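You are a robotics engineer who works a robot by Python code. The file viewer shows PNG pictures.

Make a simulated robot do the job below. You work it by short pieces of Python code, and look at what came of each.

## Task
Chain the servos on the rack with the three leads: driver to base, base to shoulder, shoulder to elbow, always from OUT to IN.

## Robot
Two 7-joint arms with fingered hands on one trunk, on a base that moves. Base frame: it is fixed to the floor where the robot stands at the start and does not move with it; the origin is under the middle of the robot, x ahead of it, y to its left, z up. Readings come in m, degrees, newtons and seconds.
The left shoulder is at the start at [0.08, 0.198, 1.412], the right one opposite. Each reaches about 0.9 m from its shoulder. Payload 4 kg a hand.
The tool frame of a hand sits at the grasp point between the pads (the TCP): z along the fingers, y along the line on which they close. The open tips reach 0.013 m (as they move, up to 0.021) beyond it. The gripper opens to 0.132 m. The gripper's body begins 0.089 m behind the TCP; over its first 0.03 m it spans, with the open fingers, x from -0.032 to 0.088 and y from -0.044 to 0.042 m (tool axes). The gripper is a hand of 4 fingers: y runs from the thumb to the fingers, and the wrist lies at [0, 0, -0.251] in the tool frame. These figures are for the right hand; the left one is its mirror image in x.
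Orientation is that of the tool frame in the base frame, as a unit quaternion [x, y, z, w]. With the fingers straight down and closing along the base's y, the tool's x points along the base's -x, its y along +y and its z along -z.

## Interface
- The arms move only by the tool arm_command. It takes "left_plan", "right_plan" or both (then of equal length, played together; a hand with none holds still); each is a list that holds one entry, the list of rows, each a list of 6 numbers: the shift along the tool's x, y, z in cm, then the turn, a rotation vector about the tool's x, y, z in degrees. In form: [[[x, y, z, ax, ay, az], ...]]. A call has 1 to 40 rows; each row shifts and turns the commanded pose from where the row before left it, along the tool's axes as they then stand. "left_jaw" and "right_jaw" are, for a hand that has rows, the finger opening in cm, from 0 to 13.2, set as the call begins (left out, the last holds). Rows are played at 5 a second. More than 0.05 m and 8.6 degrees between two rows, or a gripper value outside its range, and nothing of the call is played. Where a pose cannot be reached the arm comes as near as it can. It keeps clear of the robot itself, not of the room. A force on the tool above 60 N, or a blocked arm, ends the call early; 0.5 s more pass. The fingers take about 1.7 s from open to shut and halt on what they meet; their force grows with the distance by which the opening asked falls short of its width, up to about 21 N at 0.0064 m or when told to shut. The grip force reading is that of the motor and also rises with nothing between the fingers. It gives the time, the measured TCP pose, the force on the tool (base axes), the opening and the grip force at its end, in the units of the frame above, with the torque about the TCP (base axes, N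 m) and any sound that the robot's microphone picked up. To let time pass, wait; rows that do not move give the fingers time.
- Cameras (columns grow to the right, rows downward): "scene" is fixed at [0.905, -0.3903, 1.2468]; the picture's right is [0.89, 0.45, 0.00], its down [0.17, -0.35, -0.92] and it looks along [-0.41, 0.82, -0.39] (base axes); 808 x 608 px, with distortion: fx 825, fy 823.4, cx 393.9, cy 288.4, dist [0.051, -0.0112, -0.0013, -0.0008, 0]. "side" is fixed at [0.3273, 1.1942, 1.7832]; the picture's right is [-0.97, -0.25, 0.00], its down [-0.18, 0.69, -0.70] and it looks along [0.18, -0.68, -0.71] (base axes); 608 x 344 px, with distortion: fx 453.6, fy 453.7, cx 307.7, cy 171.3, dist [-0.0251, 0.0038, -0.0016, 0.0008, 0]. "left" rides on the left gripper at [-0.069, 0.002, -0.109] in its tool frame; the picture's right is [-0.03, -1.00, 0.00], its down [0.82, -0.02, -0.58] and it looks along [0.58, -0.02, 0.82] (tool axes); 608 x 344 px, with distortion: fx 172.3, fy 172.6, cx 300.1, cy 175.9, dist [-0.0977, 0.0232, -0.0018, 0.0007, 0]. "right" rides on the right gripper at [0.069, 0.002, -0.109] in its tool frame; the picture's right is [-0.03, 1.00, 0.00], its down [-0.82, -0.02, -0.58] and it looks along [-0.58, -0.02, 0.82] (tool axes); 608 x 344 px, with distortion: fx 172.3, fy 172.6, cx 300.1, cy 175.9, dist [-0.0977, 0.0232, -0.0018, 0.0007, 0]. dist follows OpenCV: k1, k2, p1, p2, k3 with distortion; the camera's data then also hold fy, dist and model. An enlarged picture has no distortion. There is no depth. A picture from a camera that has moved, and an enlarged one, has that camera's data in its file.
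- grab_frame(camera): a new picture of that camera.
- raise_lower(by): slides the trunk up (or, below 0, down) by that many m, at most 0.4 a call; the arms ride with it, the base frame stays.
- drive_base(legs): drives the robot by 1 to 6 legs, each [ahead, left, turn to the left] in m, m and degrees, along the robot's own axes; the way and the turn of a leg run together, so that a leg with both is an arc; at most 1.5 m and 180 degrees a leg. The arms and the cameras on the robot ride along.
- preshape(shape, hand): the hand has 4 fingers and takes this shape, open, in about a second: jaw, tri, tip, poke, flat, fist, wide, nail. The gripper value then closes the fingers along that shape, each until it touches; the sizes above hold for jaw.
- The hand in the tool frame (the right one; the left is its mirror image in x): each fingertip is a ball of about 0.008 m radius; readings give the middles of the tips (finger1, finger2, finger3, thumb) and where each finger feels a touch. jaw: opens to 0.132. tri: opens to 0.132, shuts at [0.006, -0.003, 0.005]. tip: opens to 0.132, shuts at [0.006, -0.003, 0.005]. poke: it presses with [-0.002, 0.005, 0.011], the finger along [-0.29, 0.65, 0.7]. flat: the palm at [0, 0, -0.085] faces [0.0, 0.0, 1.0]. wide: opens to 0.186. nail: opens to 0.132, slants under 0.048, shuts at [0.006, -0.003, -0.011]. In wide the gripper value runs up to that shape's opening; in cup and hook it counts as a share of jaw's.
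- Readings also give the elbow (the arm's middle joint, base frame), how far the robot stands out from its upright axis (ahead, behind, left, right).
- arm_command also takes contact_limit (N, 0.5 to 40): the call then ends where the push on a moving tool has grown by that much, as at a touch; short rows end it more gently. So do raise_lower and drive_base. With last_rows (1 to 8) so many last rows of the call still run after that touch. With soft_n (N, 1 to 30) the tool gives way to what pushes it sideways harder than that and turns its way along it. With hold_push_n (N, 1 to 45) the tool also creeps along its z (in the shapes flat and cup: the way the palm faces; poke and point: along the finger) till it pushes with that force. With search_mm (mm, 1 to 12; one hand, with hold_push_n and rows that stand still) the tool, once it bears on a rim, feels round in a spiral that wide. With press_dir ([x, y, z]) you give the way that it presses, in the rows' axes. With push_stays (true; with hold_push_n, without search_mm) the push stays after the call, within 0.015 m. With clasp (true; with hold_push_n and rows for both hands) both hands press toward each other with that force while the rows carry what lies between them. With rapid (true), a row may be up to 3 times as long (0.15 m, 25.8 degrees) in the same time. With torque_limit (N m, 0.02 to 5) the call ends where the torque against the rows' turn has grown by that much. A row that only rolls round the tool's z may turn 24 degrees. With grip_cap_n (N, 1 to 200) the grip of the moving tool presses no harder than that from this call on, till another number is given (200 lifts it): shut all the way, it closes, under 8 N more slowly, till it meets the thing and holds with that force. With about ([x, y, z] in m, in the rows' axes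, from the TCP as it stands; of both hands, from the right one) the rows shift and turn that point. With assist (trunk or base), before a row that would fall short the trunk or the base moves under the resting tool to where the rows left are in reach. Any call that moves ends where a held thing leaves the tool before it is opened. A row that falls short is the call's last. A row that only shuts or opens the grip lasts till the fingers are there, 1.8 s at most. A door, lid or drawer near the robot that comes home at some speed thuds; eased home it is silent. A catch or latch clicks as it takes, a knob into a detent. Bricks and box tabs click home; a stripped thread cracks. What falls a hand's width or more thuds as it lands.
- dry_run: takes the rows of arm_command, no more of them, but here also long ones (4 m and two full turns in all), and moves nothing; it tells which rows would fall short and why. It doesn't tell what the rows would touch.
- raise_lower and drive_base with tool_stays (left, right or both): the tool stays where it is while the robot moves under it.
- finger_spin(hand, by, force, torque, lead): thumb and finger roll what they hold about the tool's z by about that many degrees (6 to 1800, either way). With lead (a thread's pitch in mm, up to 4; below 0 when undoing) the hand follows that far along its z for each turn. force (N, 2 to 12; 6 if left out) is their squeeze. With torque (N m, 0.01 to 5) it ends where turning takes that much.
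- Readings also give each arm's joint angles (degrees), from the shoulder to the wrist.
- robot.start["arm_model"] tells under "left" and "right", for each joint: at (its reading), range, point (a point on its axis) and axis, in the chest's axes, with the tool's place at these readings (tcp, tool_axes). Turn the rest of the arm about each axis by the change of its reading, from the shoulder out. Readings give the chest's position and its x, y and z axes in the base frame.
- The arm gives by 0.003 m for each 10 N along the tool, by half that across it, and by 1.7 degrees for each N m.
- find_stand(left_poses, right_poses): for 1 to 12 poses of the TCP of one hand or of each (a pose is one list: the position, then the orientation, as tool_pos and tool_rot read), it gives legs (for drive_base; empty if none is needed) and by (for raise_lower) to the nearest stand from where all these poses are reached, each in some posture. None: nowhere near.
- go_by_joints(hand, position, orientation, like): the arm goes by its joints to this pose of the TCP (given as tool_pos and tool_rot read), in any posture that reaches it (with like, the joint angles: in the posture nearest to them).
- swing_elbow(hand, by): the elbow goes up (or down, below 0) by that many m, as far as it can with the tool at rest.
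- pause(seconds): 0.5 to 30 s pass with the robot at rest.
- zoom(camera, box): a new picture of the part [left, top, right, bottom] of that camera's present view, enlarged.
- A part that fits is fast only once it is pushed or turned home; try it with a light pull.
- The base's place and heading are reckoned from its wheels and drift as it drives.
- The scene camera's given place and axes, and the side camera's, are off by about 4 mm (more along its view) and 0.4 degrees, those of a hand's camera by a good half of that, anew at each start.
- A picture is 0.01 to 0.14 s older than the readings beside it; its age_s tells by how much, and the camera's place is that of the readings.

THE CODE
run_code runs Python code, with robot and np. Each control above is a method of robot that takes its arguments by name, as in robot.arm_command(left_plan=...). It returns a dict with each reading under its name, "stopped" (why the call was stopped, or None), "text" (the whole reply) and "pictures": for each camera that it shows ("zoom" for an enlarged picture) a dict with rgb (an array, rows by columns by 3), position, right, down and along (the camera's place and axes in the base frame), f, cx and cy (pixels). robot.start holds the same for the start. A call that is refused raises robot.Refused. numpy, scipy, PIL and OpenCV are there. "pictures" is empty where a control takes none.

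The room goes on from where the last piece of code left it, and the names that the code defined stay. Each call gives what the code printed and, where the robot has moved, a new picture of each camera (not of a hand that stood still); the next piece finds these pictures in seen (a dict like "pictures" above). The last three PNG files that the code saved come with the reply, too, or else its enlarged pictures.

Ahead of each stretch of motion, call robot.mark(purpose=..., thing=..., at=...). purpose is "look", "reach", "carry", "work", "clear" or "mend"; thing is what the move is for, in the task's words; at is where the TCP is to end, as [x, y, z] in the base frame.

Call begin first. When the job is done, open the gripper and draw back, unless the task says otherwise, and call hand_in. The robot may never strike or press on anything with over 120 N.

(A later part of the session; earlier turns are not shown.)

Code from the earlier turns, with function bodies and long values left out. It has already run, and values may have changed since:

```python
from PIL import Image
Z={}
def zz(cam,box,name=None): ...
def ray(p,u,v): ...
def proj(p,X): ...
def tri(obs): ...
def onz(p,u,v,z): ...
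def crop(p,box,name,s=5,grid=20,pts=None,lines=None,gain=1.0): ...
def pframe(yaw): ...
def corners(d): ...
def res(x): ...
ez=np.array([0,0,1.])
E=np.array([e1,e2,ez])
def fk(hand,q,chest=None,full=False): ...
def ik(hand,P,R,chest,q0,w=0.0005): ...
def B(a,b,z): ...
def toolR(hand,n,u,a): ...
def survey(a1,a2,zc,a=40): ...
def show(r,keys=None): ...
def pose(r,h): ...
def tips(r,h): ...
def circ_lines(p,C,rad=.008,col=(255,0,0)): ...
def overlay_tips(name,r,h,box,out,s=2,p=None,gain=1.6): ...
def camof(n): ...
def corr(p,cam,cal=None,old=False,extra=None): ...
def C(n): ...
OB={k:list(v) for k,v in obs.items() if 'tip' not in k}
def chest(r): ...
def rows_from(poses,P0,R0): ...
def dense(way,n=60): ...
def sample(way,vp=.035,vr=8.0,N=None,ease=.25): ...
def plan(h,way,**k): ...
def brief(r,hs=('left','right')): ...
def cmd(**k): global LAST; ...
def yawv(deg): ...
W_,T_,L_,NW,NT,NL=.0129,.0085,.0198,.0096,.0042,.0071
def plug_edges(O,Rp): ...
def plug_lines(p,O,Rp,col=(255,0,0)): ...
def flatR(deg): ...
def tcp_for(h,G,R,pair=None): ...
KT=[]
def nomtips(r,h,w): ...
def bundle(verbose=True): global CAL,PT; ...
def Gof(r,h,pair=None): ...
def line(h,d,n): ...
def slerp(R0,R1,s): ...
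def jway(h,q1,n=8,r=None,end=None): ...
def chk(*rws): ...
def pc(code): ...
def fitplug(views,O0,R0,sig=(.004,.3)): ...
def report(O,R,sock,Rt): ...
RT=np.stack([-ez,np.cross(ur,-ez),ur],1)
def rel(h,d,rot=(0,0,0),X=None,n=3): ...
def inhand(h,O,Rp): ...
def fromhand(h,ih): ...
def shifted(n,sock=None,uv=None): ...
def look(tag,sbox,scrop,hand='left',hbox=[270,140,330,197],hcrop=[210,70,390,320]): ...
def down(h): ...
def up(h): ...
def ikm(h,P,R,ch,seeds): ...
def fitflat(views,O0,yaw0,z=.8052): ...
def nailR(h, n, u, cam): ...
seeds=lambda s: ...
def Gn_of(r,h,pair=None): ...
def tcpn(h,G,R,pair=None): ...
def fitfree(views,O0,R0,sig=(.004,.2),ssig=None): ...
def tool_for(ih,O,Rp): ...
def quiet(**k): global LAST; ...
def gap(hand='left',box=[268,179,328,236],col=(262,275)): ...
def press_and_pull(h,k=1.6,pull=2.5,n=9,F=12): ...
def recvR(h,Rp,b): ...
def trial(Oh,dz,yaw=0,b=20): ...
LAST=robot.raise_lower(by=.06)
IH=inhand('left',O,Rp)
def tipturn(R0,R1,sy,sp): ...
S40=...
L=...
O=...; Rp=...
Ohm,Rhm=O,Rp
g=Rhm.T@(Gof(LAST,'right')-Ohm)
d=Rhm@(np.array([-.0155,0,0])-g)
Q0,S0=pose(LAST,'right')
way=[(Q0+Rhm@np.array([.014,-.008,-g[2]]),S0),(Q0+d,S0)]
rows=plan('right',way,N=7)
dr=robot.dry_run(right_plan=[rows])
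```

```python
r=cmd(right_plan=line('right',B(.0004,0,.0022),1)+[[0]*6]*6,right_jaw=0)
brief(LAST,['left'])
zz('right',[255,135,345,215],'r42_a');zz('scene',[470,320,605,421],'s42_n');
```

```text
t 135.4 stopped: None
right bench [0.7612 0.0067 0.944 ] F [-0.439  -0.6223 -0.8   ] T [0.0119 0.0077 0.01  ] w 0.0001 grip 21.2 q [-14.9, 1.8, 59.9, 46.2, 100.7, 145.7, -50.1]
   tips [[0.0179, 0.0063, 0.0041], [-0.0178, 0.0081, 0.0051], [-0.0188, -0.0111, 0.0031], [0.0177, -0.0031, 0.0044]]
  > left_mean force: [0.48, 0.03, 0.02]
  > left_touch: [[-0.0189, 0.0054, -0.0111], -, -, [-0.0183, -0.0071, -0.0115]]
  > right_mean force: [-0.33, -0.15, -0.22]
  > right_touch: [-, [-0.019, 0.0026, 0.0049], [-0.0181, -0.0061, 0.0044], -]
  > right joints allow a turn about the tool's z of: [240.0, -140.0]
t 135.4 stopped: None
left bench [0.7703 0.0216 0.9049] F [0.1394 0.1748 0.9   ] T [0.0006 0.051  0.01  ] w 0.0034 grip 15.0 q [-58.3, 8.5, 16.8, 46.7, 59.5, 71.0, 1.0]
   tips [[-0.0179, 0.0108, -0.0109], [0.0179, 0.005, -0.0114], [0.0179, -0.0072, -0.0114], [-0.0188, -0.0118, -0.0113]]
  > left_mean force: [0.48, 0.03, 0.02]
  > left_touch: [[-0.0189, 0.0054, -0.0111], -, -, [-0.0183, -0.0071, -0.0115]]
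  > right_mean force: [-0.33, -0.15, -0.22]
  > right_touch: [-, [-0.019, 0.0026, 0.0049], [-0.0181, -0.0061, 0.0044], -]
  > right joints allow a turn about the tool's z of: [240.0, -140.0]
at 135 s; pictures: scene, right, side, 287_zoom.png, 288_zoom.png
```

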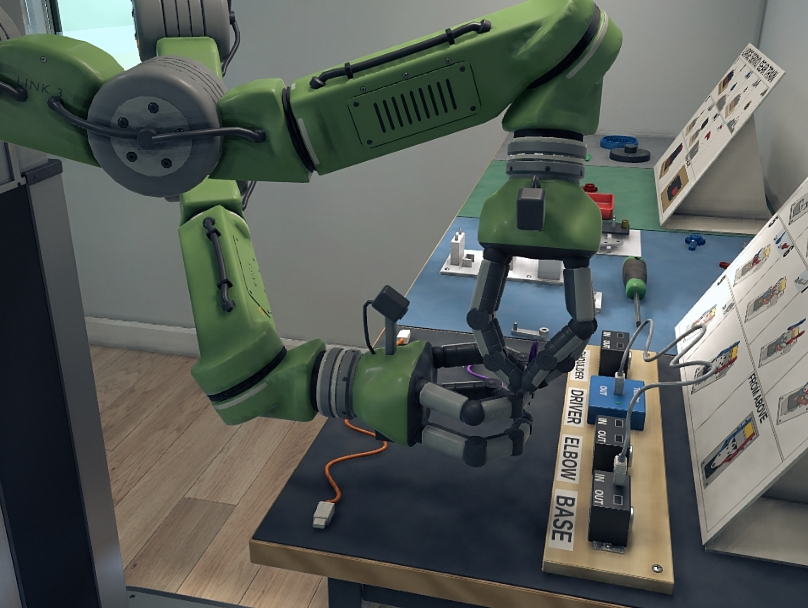

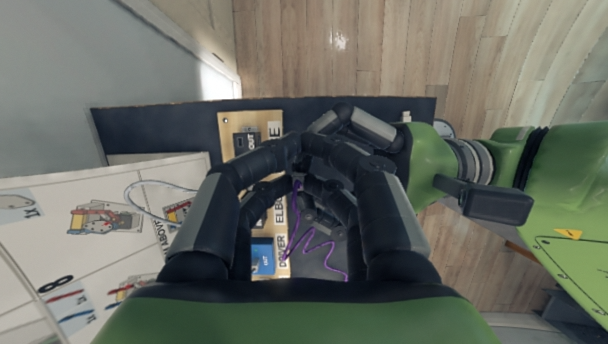

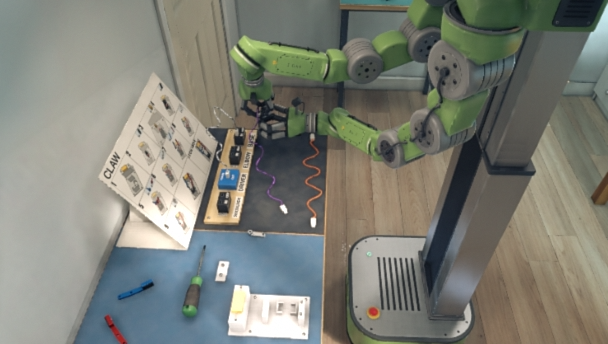

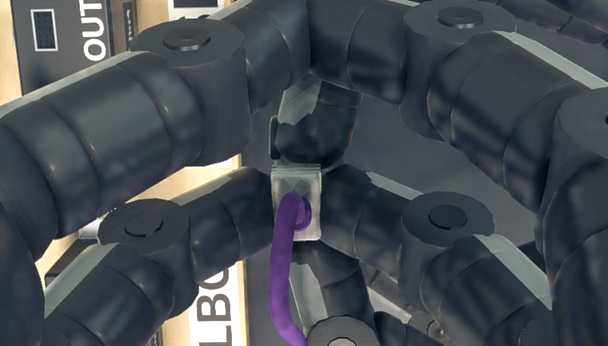

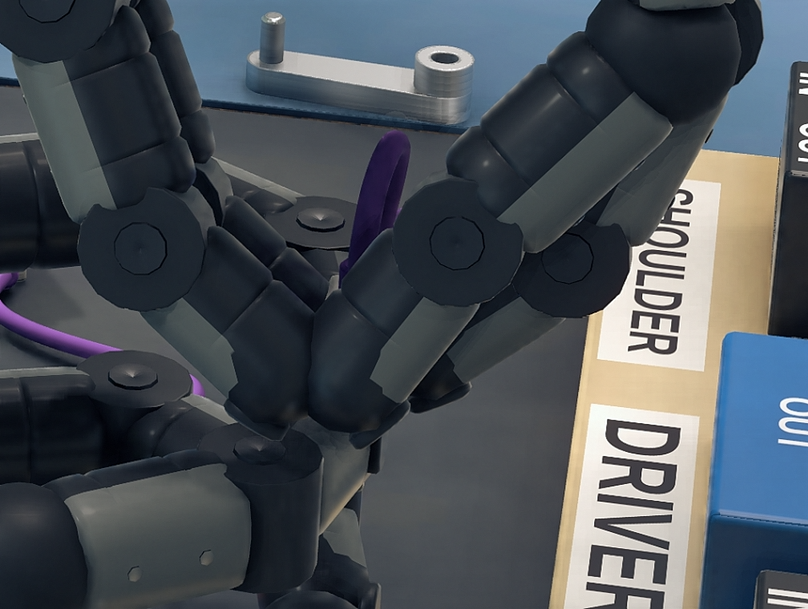

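```python
P0,R0=pose(LAST,'left')
robot.mark(purpose='clear',thing='purple lead, plug handed to the right hand',at=(P0-.04*R0[:,2]).tolist())
r=cmd(left_plan=[[0]*6],left_jaw=3.0)
r=cmd(left_plan=line('left',-.04*R0[:,2]-.005*ez,3));brief(LAST,['right']);S43=LAST
zz('right',[268,150,332,210],'r43_a');zz('scene',[470,330,605,431],'s43_n');zz('left',[255,75,345,165],'l43_a');
```

```text
t 136.9 stopped: None
left bench [0.7701 0.0215 0.9046] F [-0.0293  0.8241 -0.7   ] T [ 0.0293 -0.0062  0.01  ] w 0.0292 grip 0.0 q [-58.4, 8.5, 16.8, 46.6, 59.5, 71.1, 1.0]
   tips [[-0.0182, 0.0227, -0.0107], [0.0181, 0.0227, -0.0117], [0.0182, -0.0224, -0.0114], [-0.018, -0.0234, -0.0112]]
  > left_mean force: [0.01, 0.21, 0.63]
  > right_mean force: [0.15, -0.13, -0.52]
  > right_touch: [-, [-0.0181, 0.0031, 0.0052], [-0.0182, -0.0058, 0.0048], -]
  > left joints allow a turn about the tool's z of: [180.0, -170.0]
t 138.0 stopped: None
left bench [0.7318 0.0227 0.8993] F [-0.7679 -0.2457  0.5   ] T [ 0.0056 -0.0216 -0.04  ] w 0.0291 grip 0.0 q [-63.0, 3.9, 18.4, 50.0, 59.7, 76.4, -2.0]
   tips [[-0.0182, 0.0227, -0.0107], [0.0181, 0.0227, -0.0117], [0.0182, -0.0224, -0.0114], [-0.018, -0.0234, -0.0112]]
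  > right_touch: [-, [-0.0188, 0.0033, 0.0046], [-0.0181, -0.0054, 0.0048], -]
  > left joints allow a turn about the tool's z of: [180.0, -170.0]
t 138.0 stopped: None
right bench [0.7615 0.0069 0.9445] F [-0.258  -0.2519  0.3   ] T [-0.0705  0.0048  0.01  ] w 0.0001 grip 21.3 q [-14.9, 1.9, 59.9, 46.1, 100.7, 145.7, -50.1]
   tips [[0.0179, 0.0063, 0.0041], [-0.0178, 0.0081, 0.0051], [-0.0188, -0.0111, 0.0031], [0.0177, -0.0031, 0.0044]]
  > right_touch: [-, [-0.0188, 0.0033, 0.0046], [-0.0181, -0.0054, 0.0048], -]
  > left joints allow a turn about the tool's z of: [180.0, -170.0]
at 138 s; pictures: scene, left, side, 292_zoom.png, 293_zoom.png, 294_zoom.png
```

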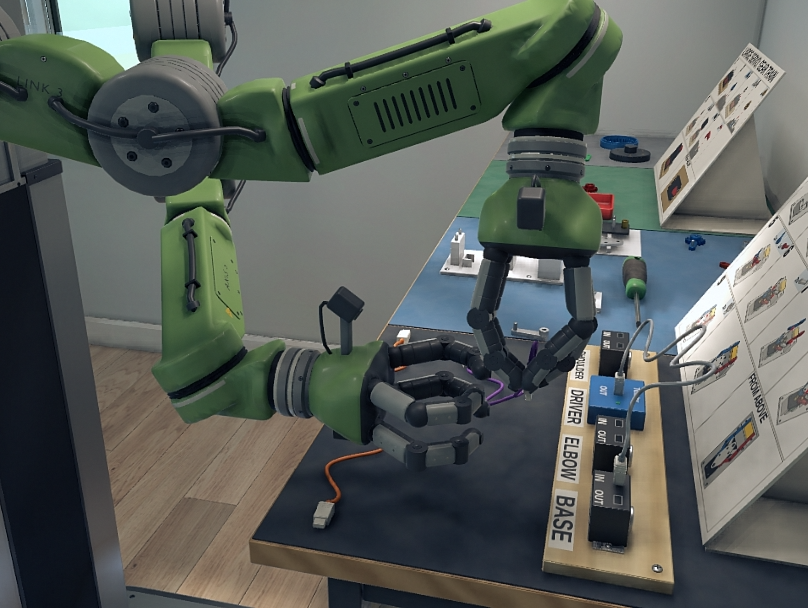

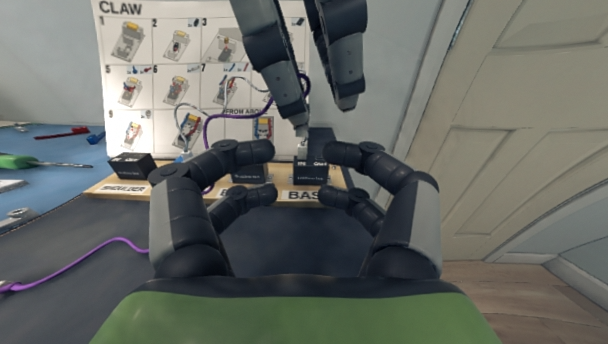

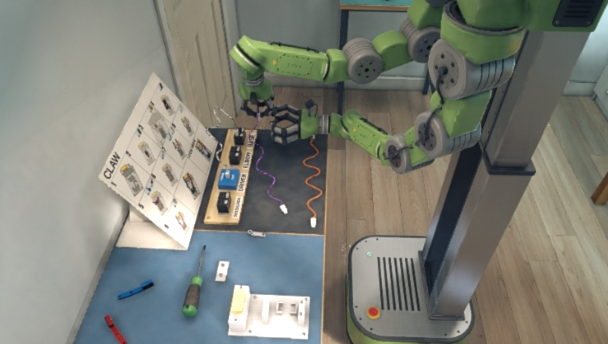

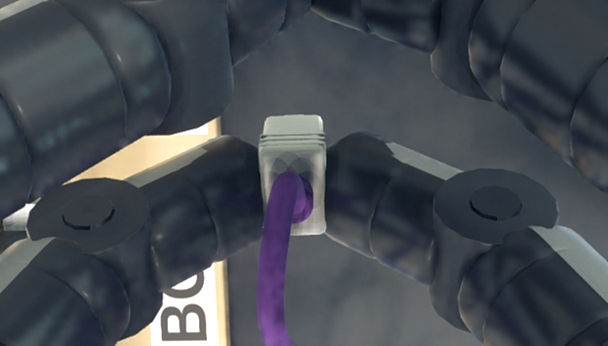

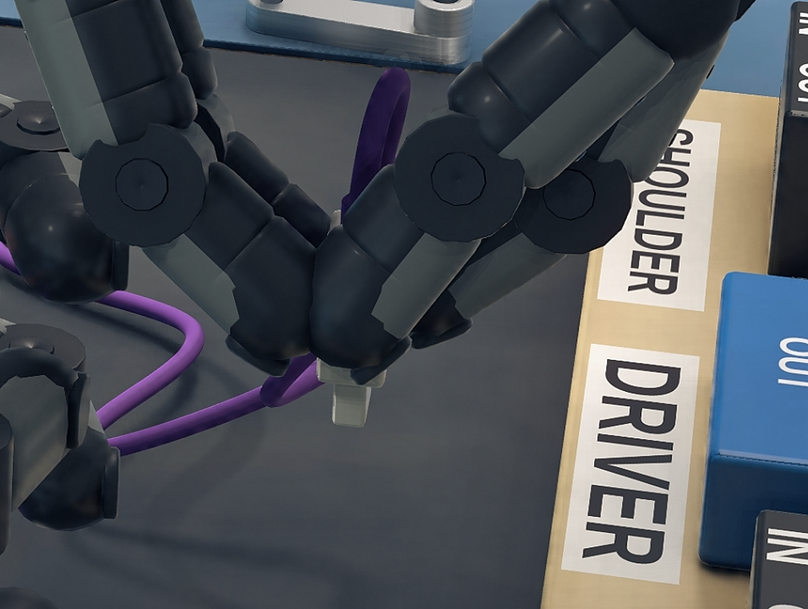

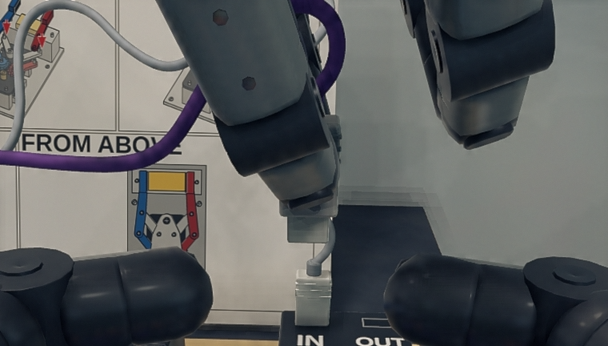

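```python
crop('s43_n',[295,340,410,440],'a.png',6,grid=10,gain=1.3);crop('l43_a',[265,100,360,255],'b.png',5,grid=10,gain=1.7);crop('r43_a',[240,100,350,250],'c.png',5,grid=10,gain=1.3)
O,Rp=fitfree([(C('r43_a'),[('f++',322.5,114.5),('f+-',264.5,115),('r++',326,150),('r+-',258,151),('r-+',326.5,235),('r--',259,236)]),
 (C('l43_a'),[('t++',328,243),('t-+',288,243),('f++',338,216),('f-+',280,216)]),
 (C('s43_n'),[('t++',332,424),('t+-',361,428),('f++',319,381),('f+-',378,388)])],Ohm,Rhm,sig=(.003,.05),ssig=.001)
print(E@Rp);IH=inhand('right',O,Rp);print('G in plug',Rp.T@(Gof(LAST,'right')-O)*1000)
```

```text
rms 1.49 O [0.7622 0.0194 0.9186] shifts mm [[0.0, 0.0, 0.0], [-0.3, 1.1, -1.2], [-0.7, 0.8, 0.9]]
[[ 0.0097 -0.0145 -0.9998]
 [-0.0102 -0.9998  0.0144]
 [-0.9999  0.0101 -0.0099]]
G in plug [-15.124   -2.572    0.6156]
at 138 s; pictures: a.png, b.png, c.png
```

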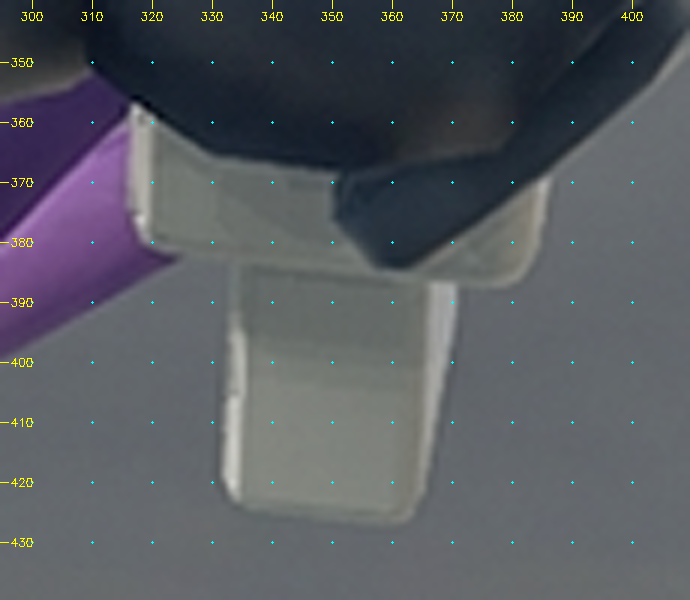

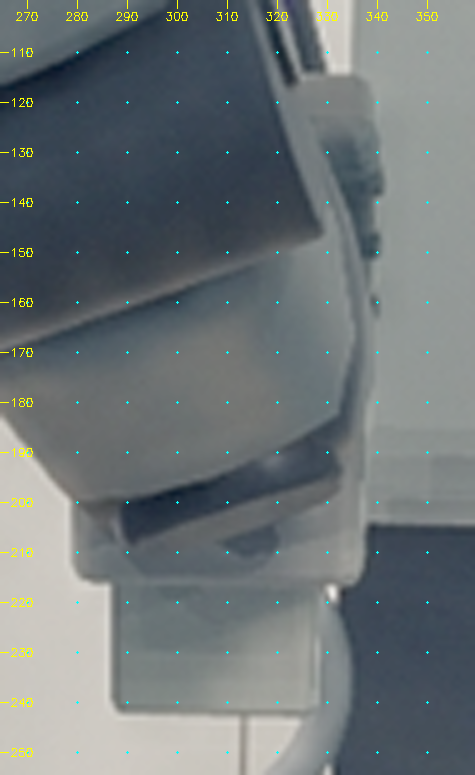

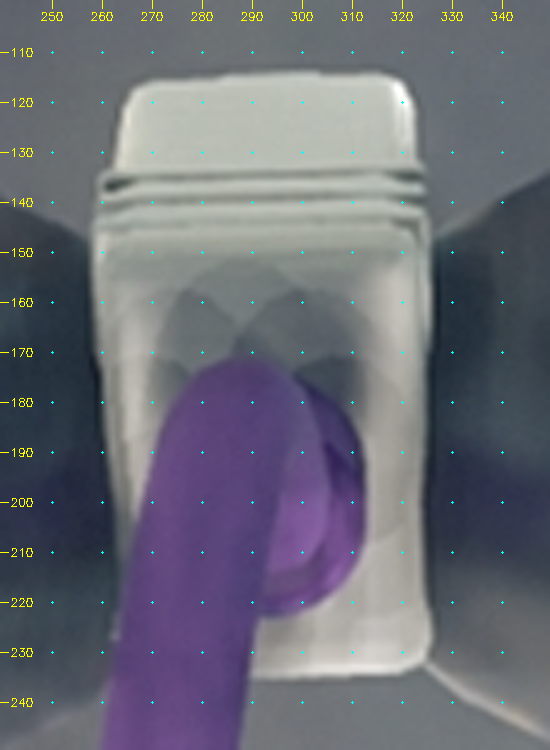

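```python
Pi,Ri=tool_for(IH,PT['ba_out']+(NL+.007)*ez,RT);Q0,S0=pose(LAST,'right')
way=[(Pi+B(-.035,-.004,.05),slerp(S0,Ri,.6)),(Pi+B(-.003,-.003,.022),Ri),(Pi,Ri)]
rowsR=plan('right',way,vp=.014);chk(rowsR)
d=robot.dry_run(right_plan=[rowsR]);print(d['text'])
if 'every row is in reach' in d['text']:
    robot.mark(purpose='carry',thing='purple lead, plug for the base OUT',at=Pi.tolist())
    r=cmd(right_plan=rowsR,left_plan=[[0]*6]*len(rowsR),left_jaw=4.2);S44=LAST
    zz('right',[268,150,332,210],'r44_a');zz('scene',[555,420,690,521],'s44_a');zz('left',[280,125,350,182],'l44_a');
```

```text
11 rows; max 1.3 0.18
every row is in reach
right fingertips at the last pose, as now bent (base frame): [[0.82, 0.135, 0.888], [0.811, 0.167, 0.875], [0.829, 0.172, 0.875], [0.829, 0.137, 0.887]]
t 140.6 stopped: None
left bench [0.7317 0.0229 0.8995] F [-0.2018 -0.4683  0.1   ] T [-0.0056  0.0216  0.01  ] w 0.0409 grip 0.1 q [-63.1, 3.8, 18.5, 50.1, 59.7, 76.5, -2.2]
   tips [[-0.0184, 0.0296, -0.0107], [0.0186, 0.029, -0.0112], [0.0176, -0.0288, -0.0114], [-0.0175, -0.0287, -0.0111]]
right bench [ 0.8375 -0.0202  0.8849] F [-0.4267  0.3974  0.5   ] T [-0.0056  0.0216  0.    ] w 0.0001 grip 20.4 q [-9.5, 26.0, 31.4, 38.9, 117.5, 123.9, -36.2]
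   tips [[0.0179, 0.0063, 0.0041], [-0.0178, 0.0081, 0.0051], [-0.0188, -0.0111, 0.0031], [0.0177, -0.0031, 0.0044]]
  > right_touch: [-, [-0.0175, 0.0031, 0.0044], [-0.0179, -0.0066, 0.0052], -]
  > left joints allow a turn about the tool's z of: [180.0, -170.0]
  > right joints allow a turn about the tool's z of: [210.0, -150.0]
at 141 s; pictures: scene, right, left, side, 298_zoom.png, 299_zoom.png, 300_zoom.png
```

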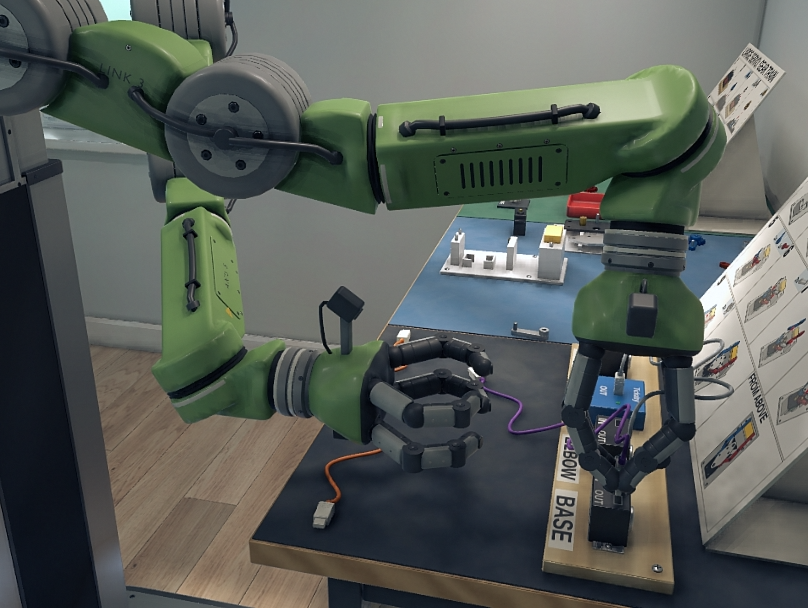

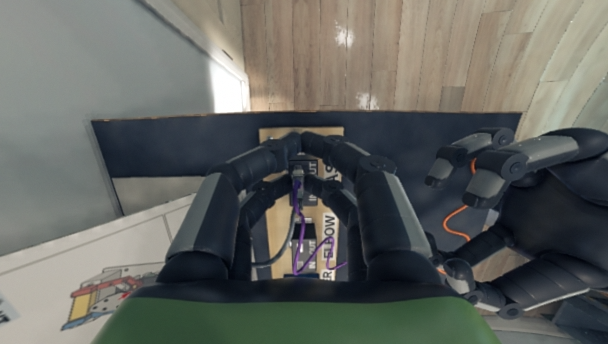

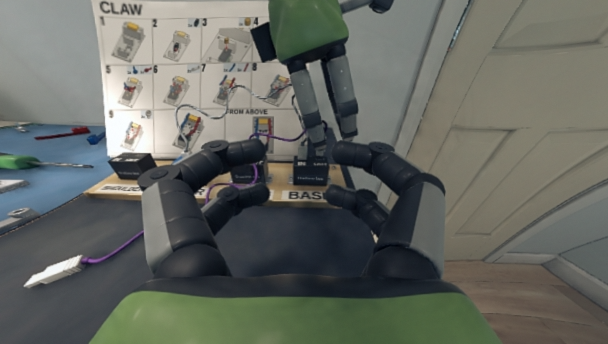

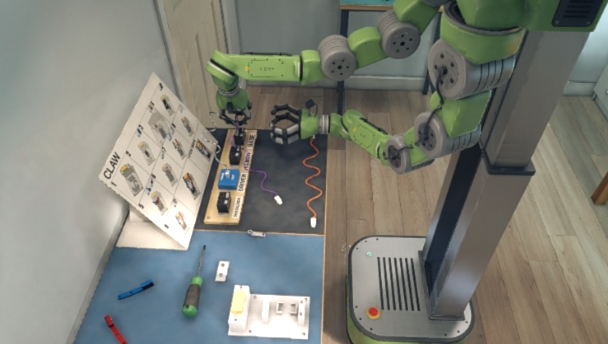

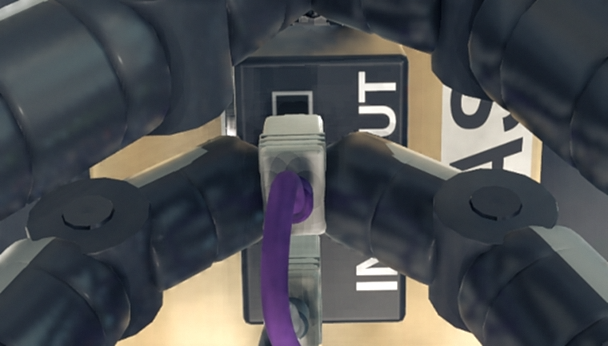

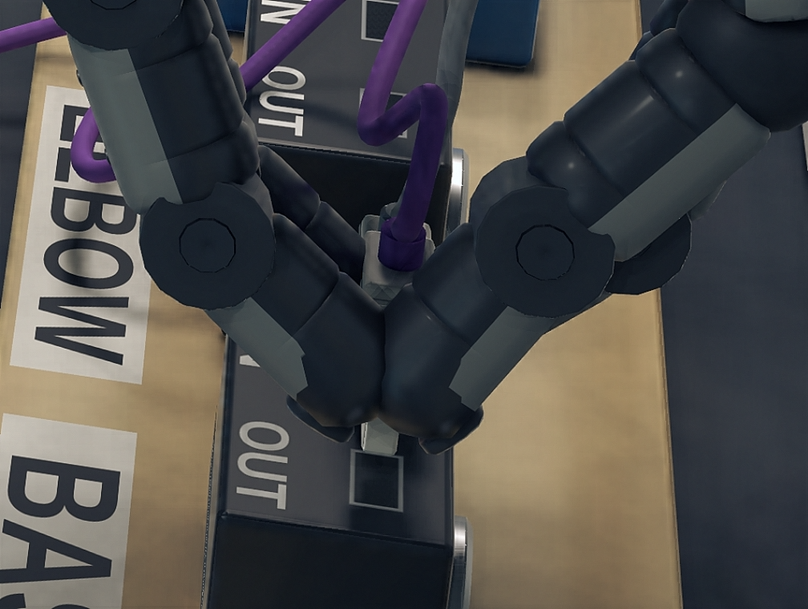

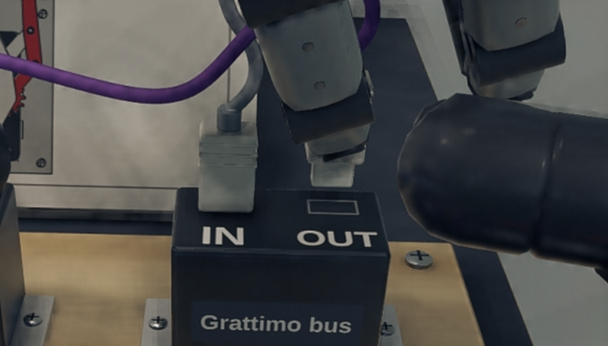

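```python
crop('s44_a',[330,400,430,525],'a.png',6,grid=10,gain=1.5);crop('l44_a',[290,135,380,230],'b.png',7,grid=10,gain=1.8);crop('r44_a',[245,75,345,175],'c.png',6,grid=10,gain=1.4);
```

```text
at 141 s; pictures: a.png, b.png, c.png
```

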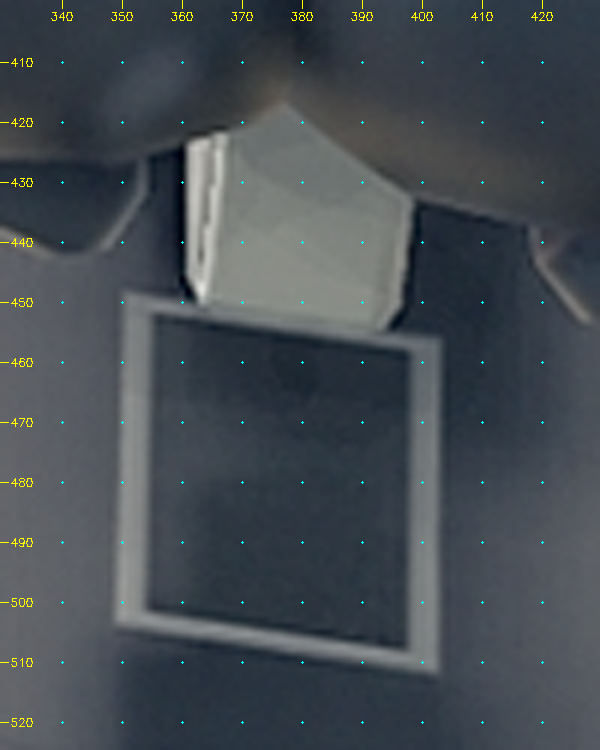

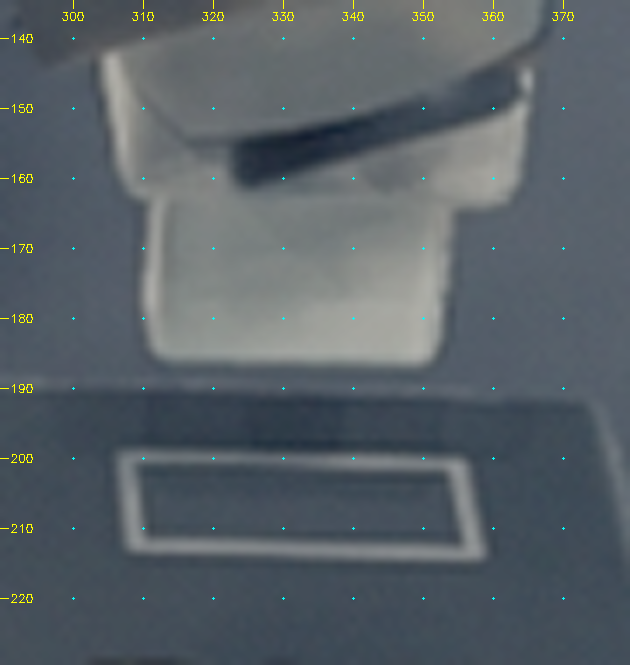

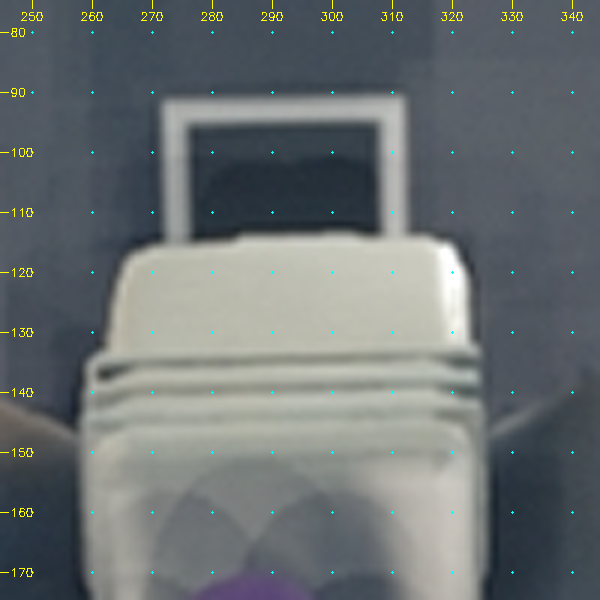

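```python
pL=shifted('l44_a','ba_out',(332.3,206.6));pS=shifted('s44_a','ba_out',(376,480))
O,Rp=fromhand('right',IH)
O,Rp=fitplug([(pL,[('t++',352,187),('t-+',310.5,186.5),('f++',364,164.5),('f-+',307,163)]),(pS,[('t++',362,450.5),('t+-',395,455.5)])],O,Rp,sig=(.004,.015))
report(O,Rp,'ba_out',RT);IH=inhand('right',O,Rp)
```

```text
l44_a camera shift mm [ 0.4 -0.1  0.7]
s44_a camera shift mm [0.1 0.  0. ]
res [-0.  -0.3  0.3 -0.8 -0.9 -0.6 -0.6 -0.5 -0.7  0.7 -0.1  0.5]
tip - socket (mm, bench) [-0.3814  0.9851  6.816 ]  rot to target (deg, bench) [-0.057   0.2605 -0.0617]
at 141 s; pictures: none, as the robot has not moved
```

```python
r=cmd(right_plan=line('right',B(.0004,-.001,-.0048),3)+[[0]*6]);S45=LAST
zz('scene',[555,420,690,521],'s45_a');zz('left',[280,125,350,182],'l45_a')
crop('s45_a',[330,400,430,525],'a.png',6,grid=10,gain=1.5);crop('l45_a',[290,135,380,230],'b.png',7,grid=10,gain=1.8);
```

```text
t 141.6 stopped: None
right bench [ 0.8386 -0.0222  0.8804] F [-0.9281 -0.5184  0.2   ] T [0.   0.   0.01] w 0.0001 grip 21.4 q [-9.4, 26.6, 30.3, 38.7, 118.3, 122.7, -35.3]
   tips [[0.0179, 0.0063, 0.0041], [-0.0178, 0.0081, 0.0051], [-0.0188, -0.0111, 0.0031], [0.0177, -0.0031, 0.0044]]
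  > right_touch: [-, [-0.0177, 0.0022, 0.0049], [-0.0171, -0.0062, 0.0047], -]
  > right joints allow a turn about the tool's z of: [210.0, -150.0]
at 142 s; pictures: scene, right, side, a.png, b.png
```

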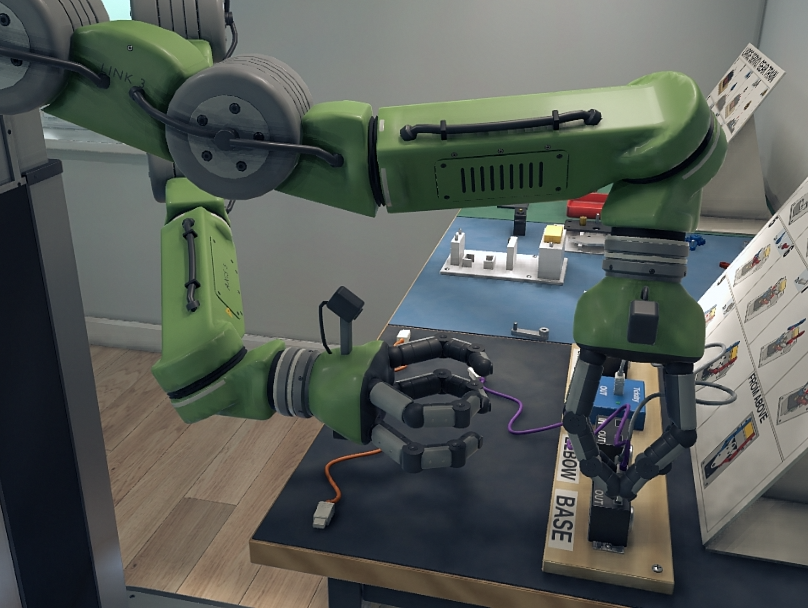

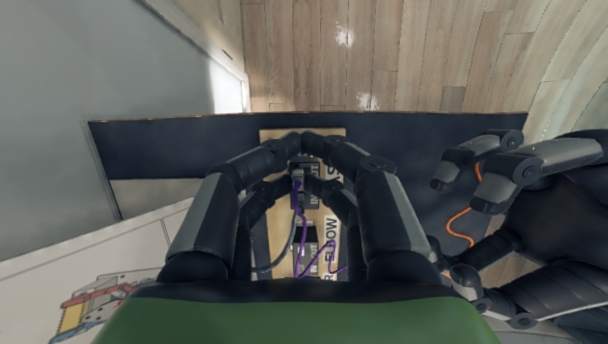

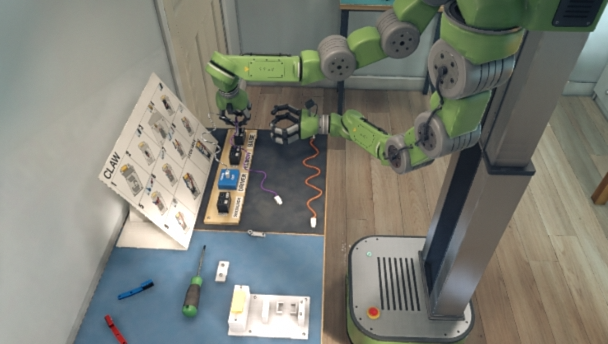

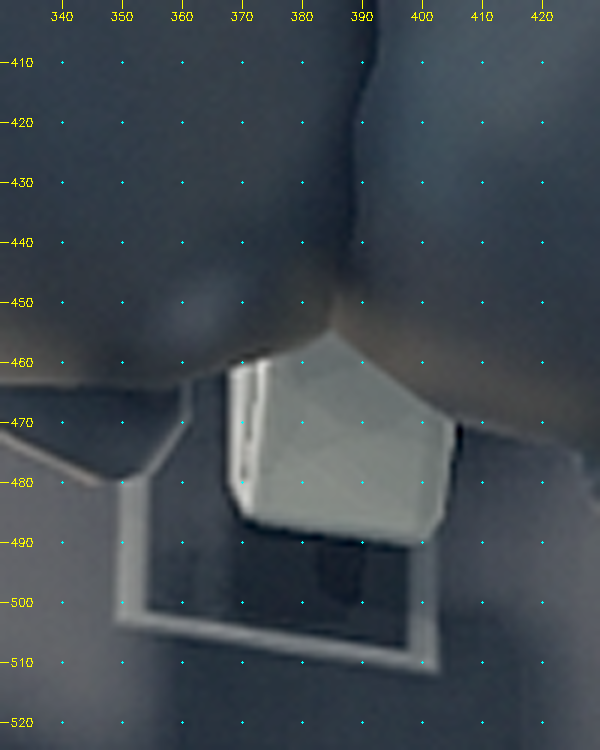

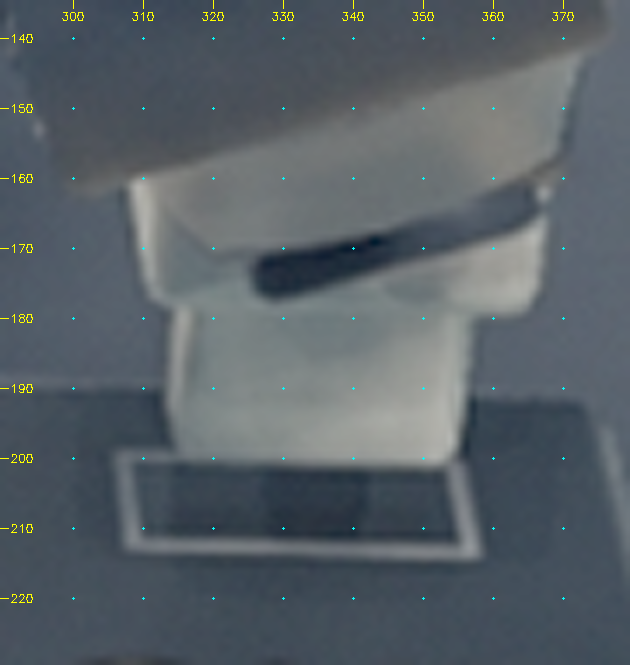

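```python
pL=shifted('l45_a','ba_out',(332.1,206.5));pS=shifted('s45_a','ba_out',(376,480))
O,Rp=fromhand('right',IH)
O,Rp=fitplug([(pL,[('t++',355.3,201.5),('t-+',314,200.7),('f++',367,179.5),('f-+',310,178.3)]),(pS,[('t++',369,486.5),('t+-',402,491.5)])],O,Rp,sig=(.004,.015))
report(O,Rp,'ba_out',RT);off=E@(O+Rp[:,0]*NL-PT['ba_out'])
robot.mark(purpose='work',thing='purple lead, press the plug into the base OUT',at=(pose(LAST,'right')[0]-.009*ez).tolist())
r=cmd(right_plan=line('right',B(-off[0]*.9,-off[1]*.9,0),1)+[[0]*6]*4,hold_push_n=2.5,press_dir=down('right'))
zz('scene',[555,420,690,521],'s46_a');zz('left',[280,125,350,182],'l46_a')
crop('s46_a',[330,400,430,525],'a.png',6,grid=10,gain=1.5);crop('l46_a',[290,135,380,230],'b.png',7,grid=10,gain=1.8);
```

```text
l45_a camera shift mm [ 0.4 -0.2  0.7]
s45_a camera shift mm [0.1 0.  0. ]
res [-0.5 -0.6  0.3 -0.6 -1.1 -0.6  0.1 -0.4 -0.7  0.9 -0.1  0.3]
tip - socket (mm, bench) [ 0.8964 -0.2772  2.3392]  rot to target (deg, bench) [ 0.1079  0.7822 -0.5899]
t 142.9 stopped: None
right bench [ 0.837  -0.0215  0.8765] F [ 0.121  -1.3548  2.9   ] T [ 0.037  -0.0181  0.04  ] w 0.0001 grip 21.5 q [-9.4, 26.6, 29.8, 38.9, 118.7, 122.1, -34.9]
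   tips [[0.0179, 0.0063, 0.0041], [-0.0178, 0.0081, 0.0051], [-0.0188, -0.0111, 0.0031], [0.0177, -0.0031, 0.0044]]
  > left_mean force: [0.17, 0.06, -0.11]
  > right_mean force: [-0.2, -0.2, 1.22]
  > right_touch: [-, [-0.0179, 0.0029, 0.0046], [-0.0181, -0.0058, 0.0043], -]
  > right joints allow a turn about the tool's z of: [210.0, -150.0]
at 143 s; pictures: scene, right, left, side, a.png, b.png
```

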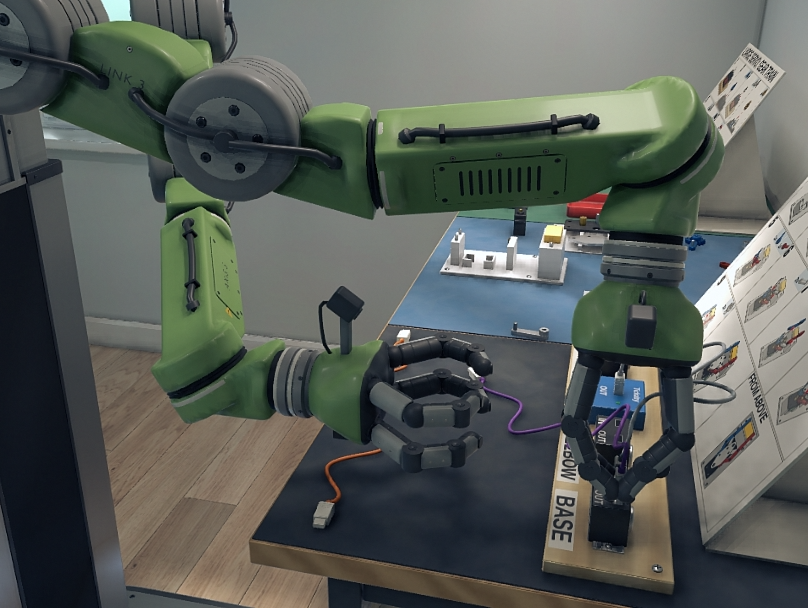

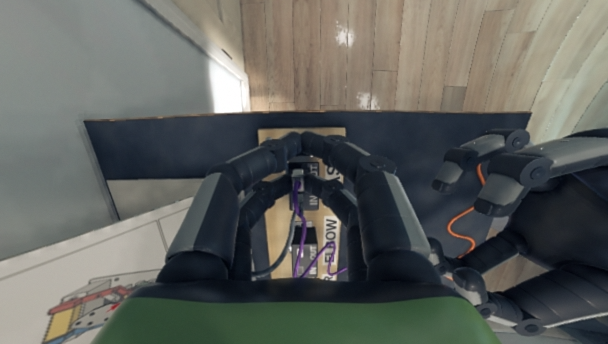

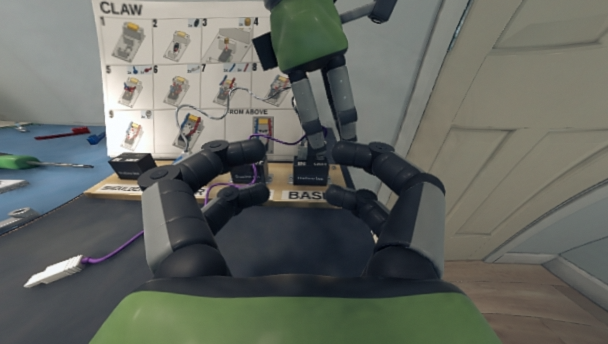

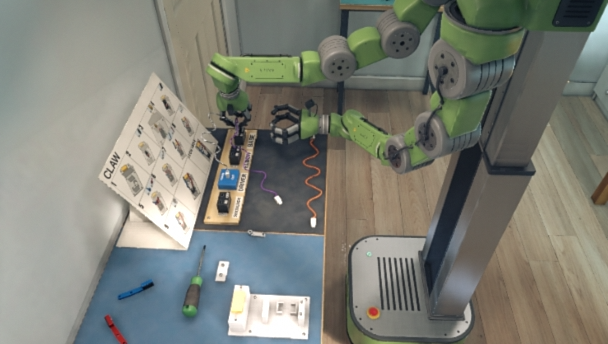

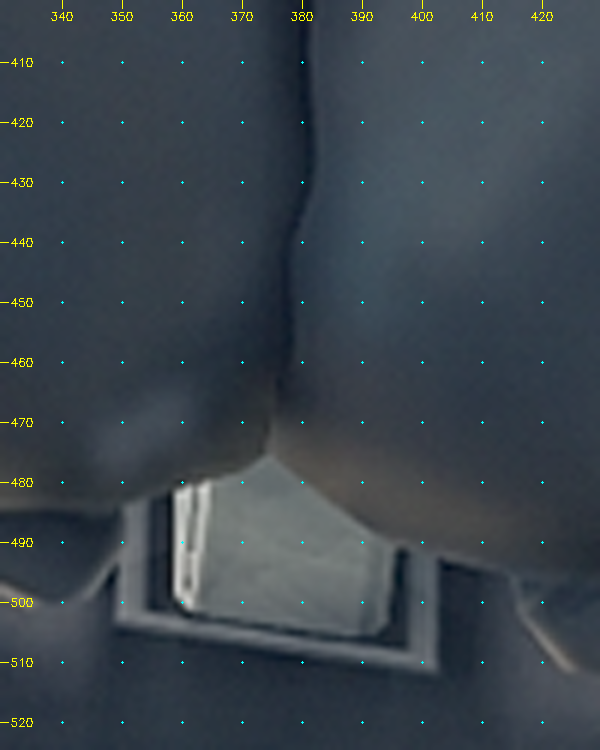

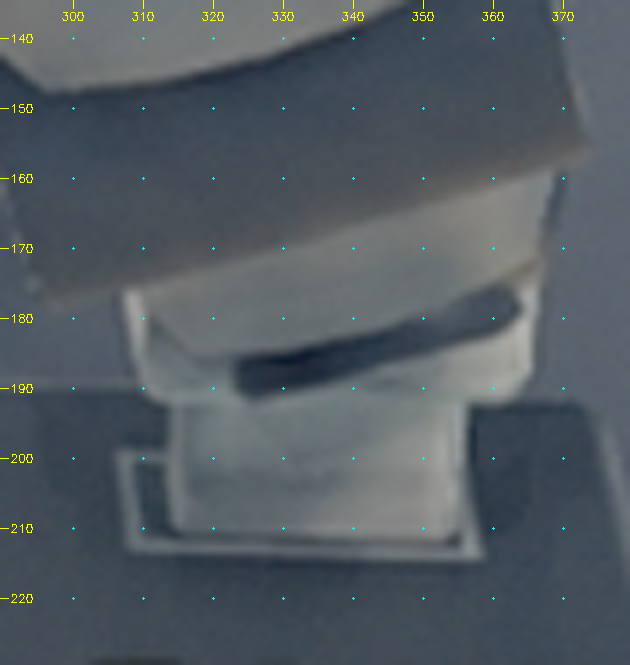

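```python
r=cmd(right_plan=[[0]*6]*9,hold_push_n=15,press_dir=down('right'))
zz('scene',[555,420,690,521],'s47_a');zz('left',[280,125,350,182],'l47_a')
crop('l47_a',[190,100,390,260],'b.png',4,grid=20,gain=1.8);
```

```text
t 144.9 stopped: None
right bench [ 0.8379 -0.0204  0.8687] F [-1.4856 -1.2177 14.6   ] T [0.1808 0.0331 0.03  ] w 0.0001 grip 21.3 q [-9.3, 27.5, 27.7, 38.7, 120.4, 119.8, -33.1]
   tips [[0.0179, 0.0063, 0.0041], [-0.0176, 0.0083, 0.0046], [-0.0182, -0.0104, 0.0038], [0.0177, -0.0031, 0.0044]]
  > left_mean force: [-0.23, 0.12, 0.04]
  > right_mean force: [-1.28, -0.7, 10.01]
  > right_touch: [-, [-0.0182, 0.0032, 0.0049], [-0.0183, -0.0057, 0.0032], -]
  > right joints allow a turn about the tool's z of: [210.0, -150.0]
  > heard: snap
at 145 s; pictures: scene, right, left, side, b.png
```

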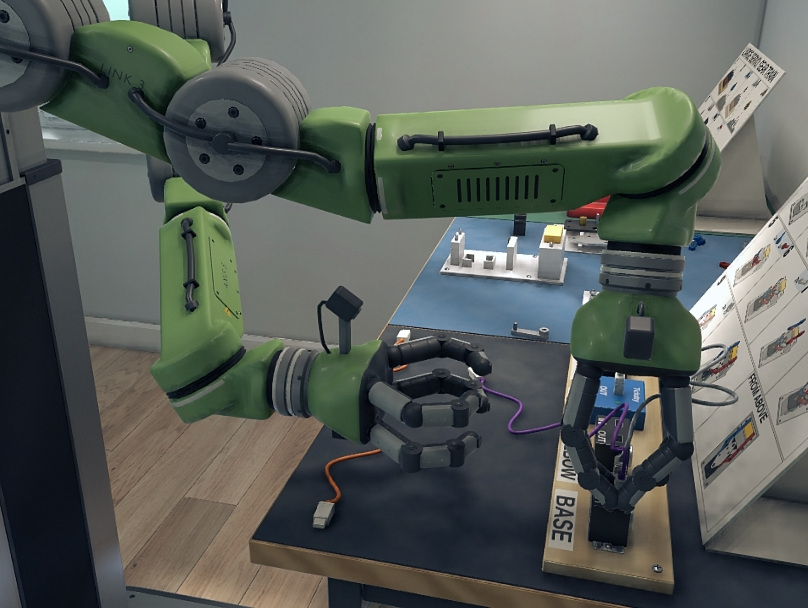

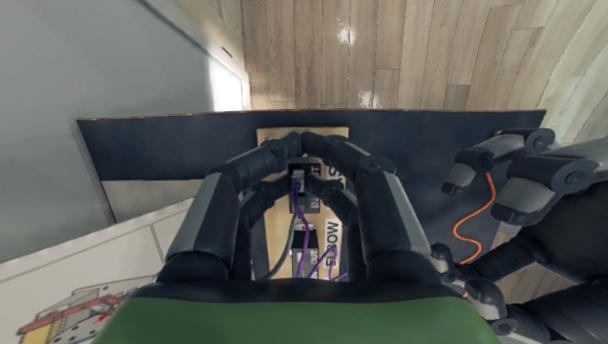

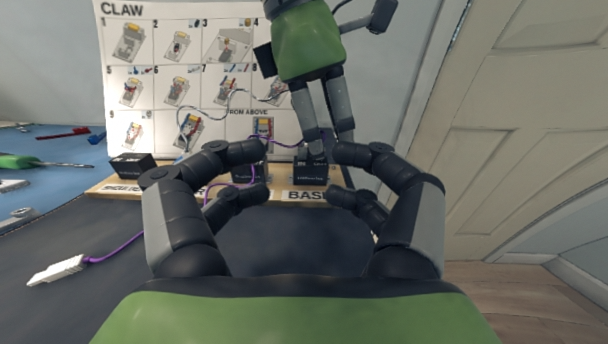

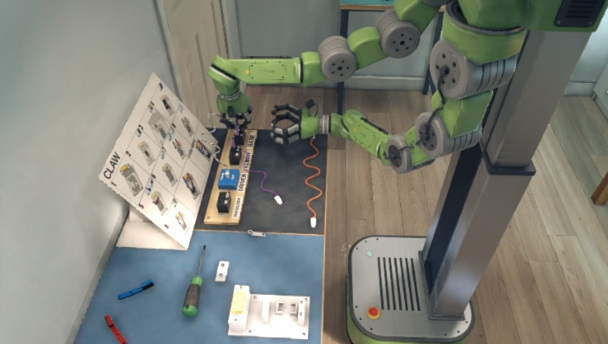

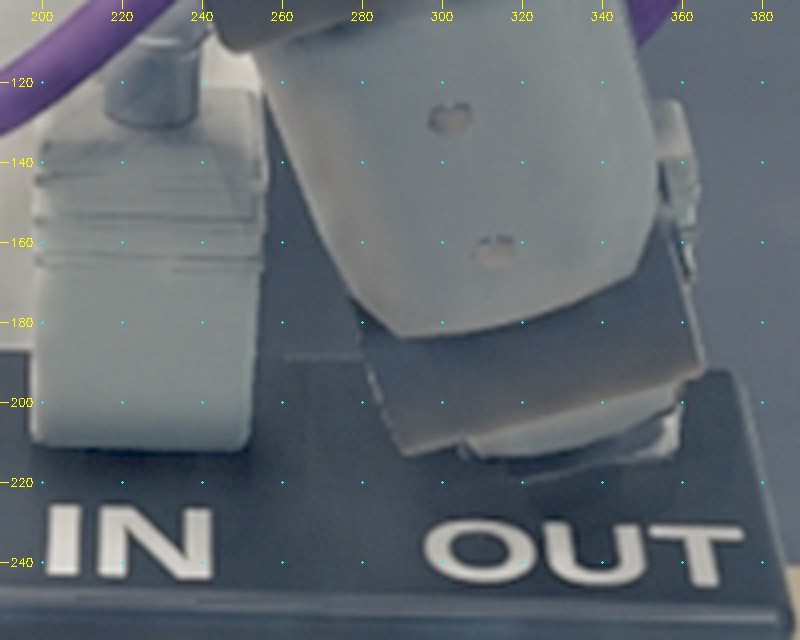

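```python
def lightpull(h,thing):
    robot.mark(purpose='work',thing=thing,at=(pose(LAST,h)[0]+.001*ez).tolist())
    F=LAST[h+'_wrist_force'][2]
    r=cmd(**{h+'_plan':line(h,(F-2)/2.2/1000*ez,3)+[[0]*6]*2})
    F=r[h+'_mean force'][2]
    if F>-1.5:
        r=cmd(**{h+'_plan':line(h,(F+4)/1.4/1000*ez,10)},contact_limit=max(1.5,F+2))
    return r
r=lightpull('right','purple lead, light pull on the plug in the base OUT')
zz('left',[280,125,350,182],'l48_a');crop('l48_a',[190,100,390,260],'b.png',4,grid=20,gain=1.8)
zz('side',[230,170,332,228],'d48_n');zz('left',[10,235,110,300],'l48_n');zz('scene',[420,330,555,431],'s48_n');
for k,nm in(('d48_n','a.png'),('s48_n','c.png')):Image.fromarray(Z[k]['rgb']).save(nm)
```

```text
t 146.0 stopped: None
right bench [ 0.8378 -0.0221  0.8687] F [-0.4598 -0.7201  4.4   ] T [ 0.0504 -0.0516 -0.02  ] w 0.0001 grip 21.7 q [-9.4, 26.9, 28.5, 38.9, 119.7, 120.6, -33.6]
   tips [[0.0179, 0.0063, 0.0041], [-0.0176, 0.0083, 0.0046], [-0.0182, -0.0113, 0.0043], [0.0177, -0.0031, 0.0044]]
  > left_mean force: [0.24, -0.08, -0.45]
  > right_mean force: [-0.01, -1.4, 4.89]
  > right_touch: [-, [-0.0182, 0.0034, 0.0033], [-0.0178, -0.0058, 0.0036], -]
  > right joints allow a turn about the tool's z of: [210.0, -150.0]
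t 148.4 stopped: None
right bench [ 0.8372 -0.0202  0.8711] F [-0.0293  0.8241 -5.2   ] T [-0.1376 -0.0219  0.01  ] w 0.0001 grip 20.6 q [-9.5, 26.7, 29.0, 38.8, 119.0, 121.4, -34.1]
   tips [[0.0179, 0.0063, 0.0041], [-0.0183, 0.0084, 0.0044], [-0.0173, -0.0107, 0.0045], [0.0177, -0.0031, 0.0044]]
  > right_touch: [-, [-0.019, 0.0033, 0.0048], [-0.0178, -0.0061, 0.0043], -]
  > right joints allow a turn about the tool's z of: [210.0, -150.0]
at 148 s; pictures: scene, left, side, b.png, a.png, c.png
```

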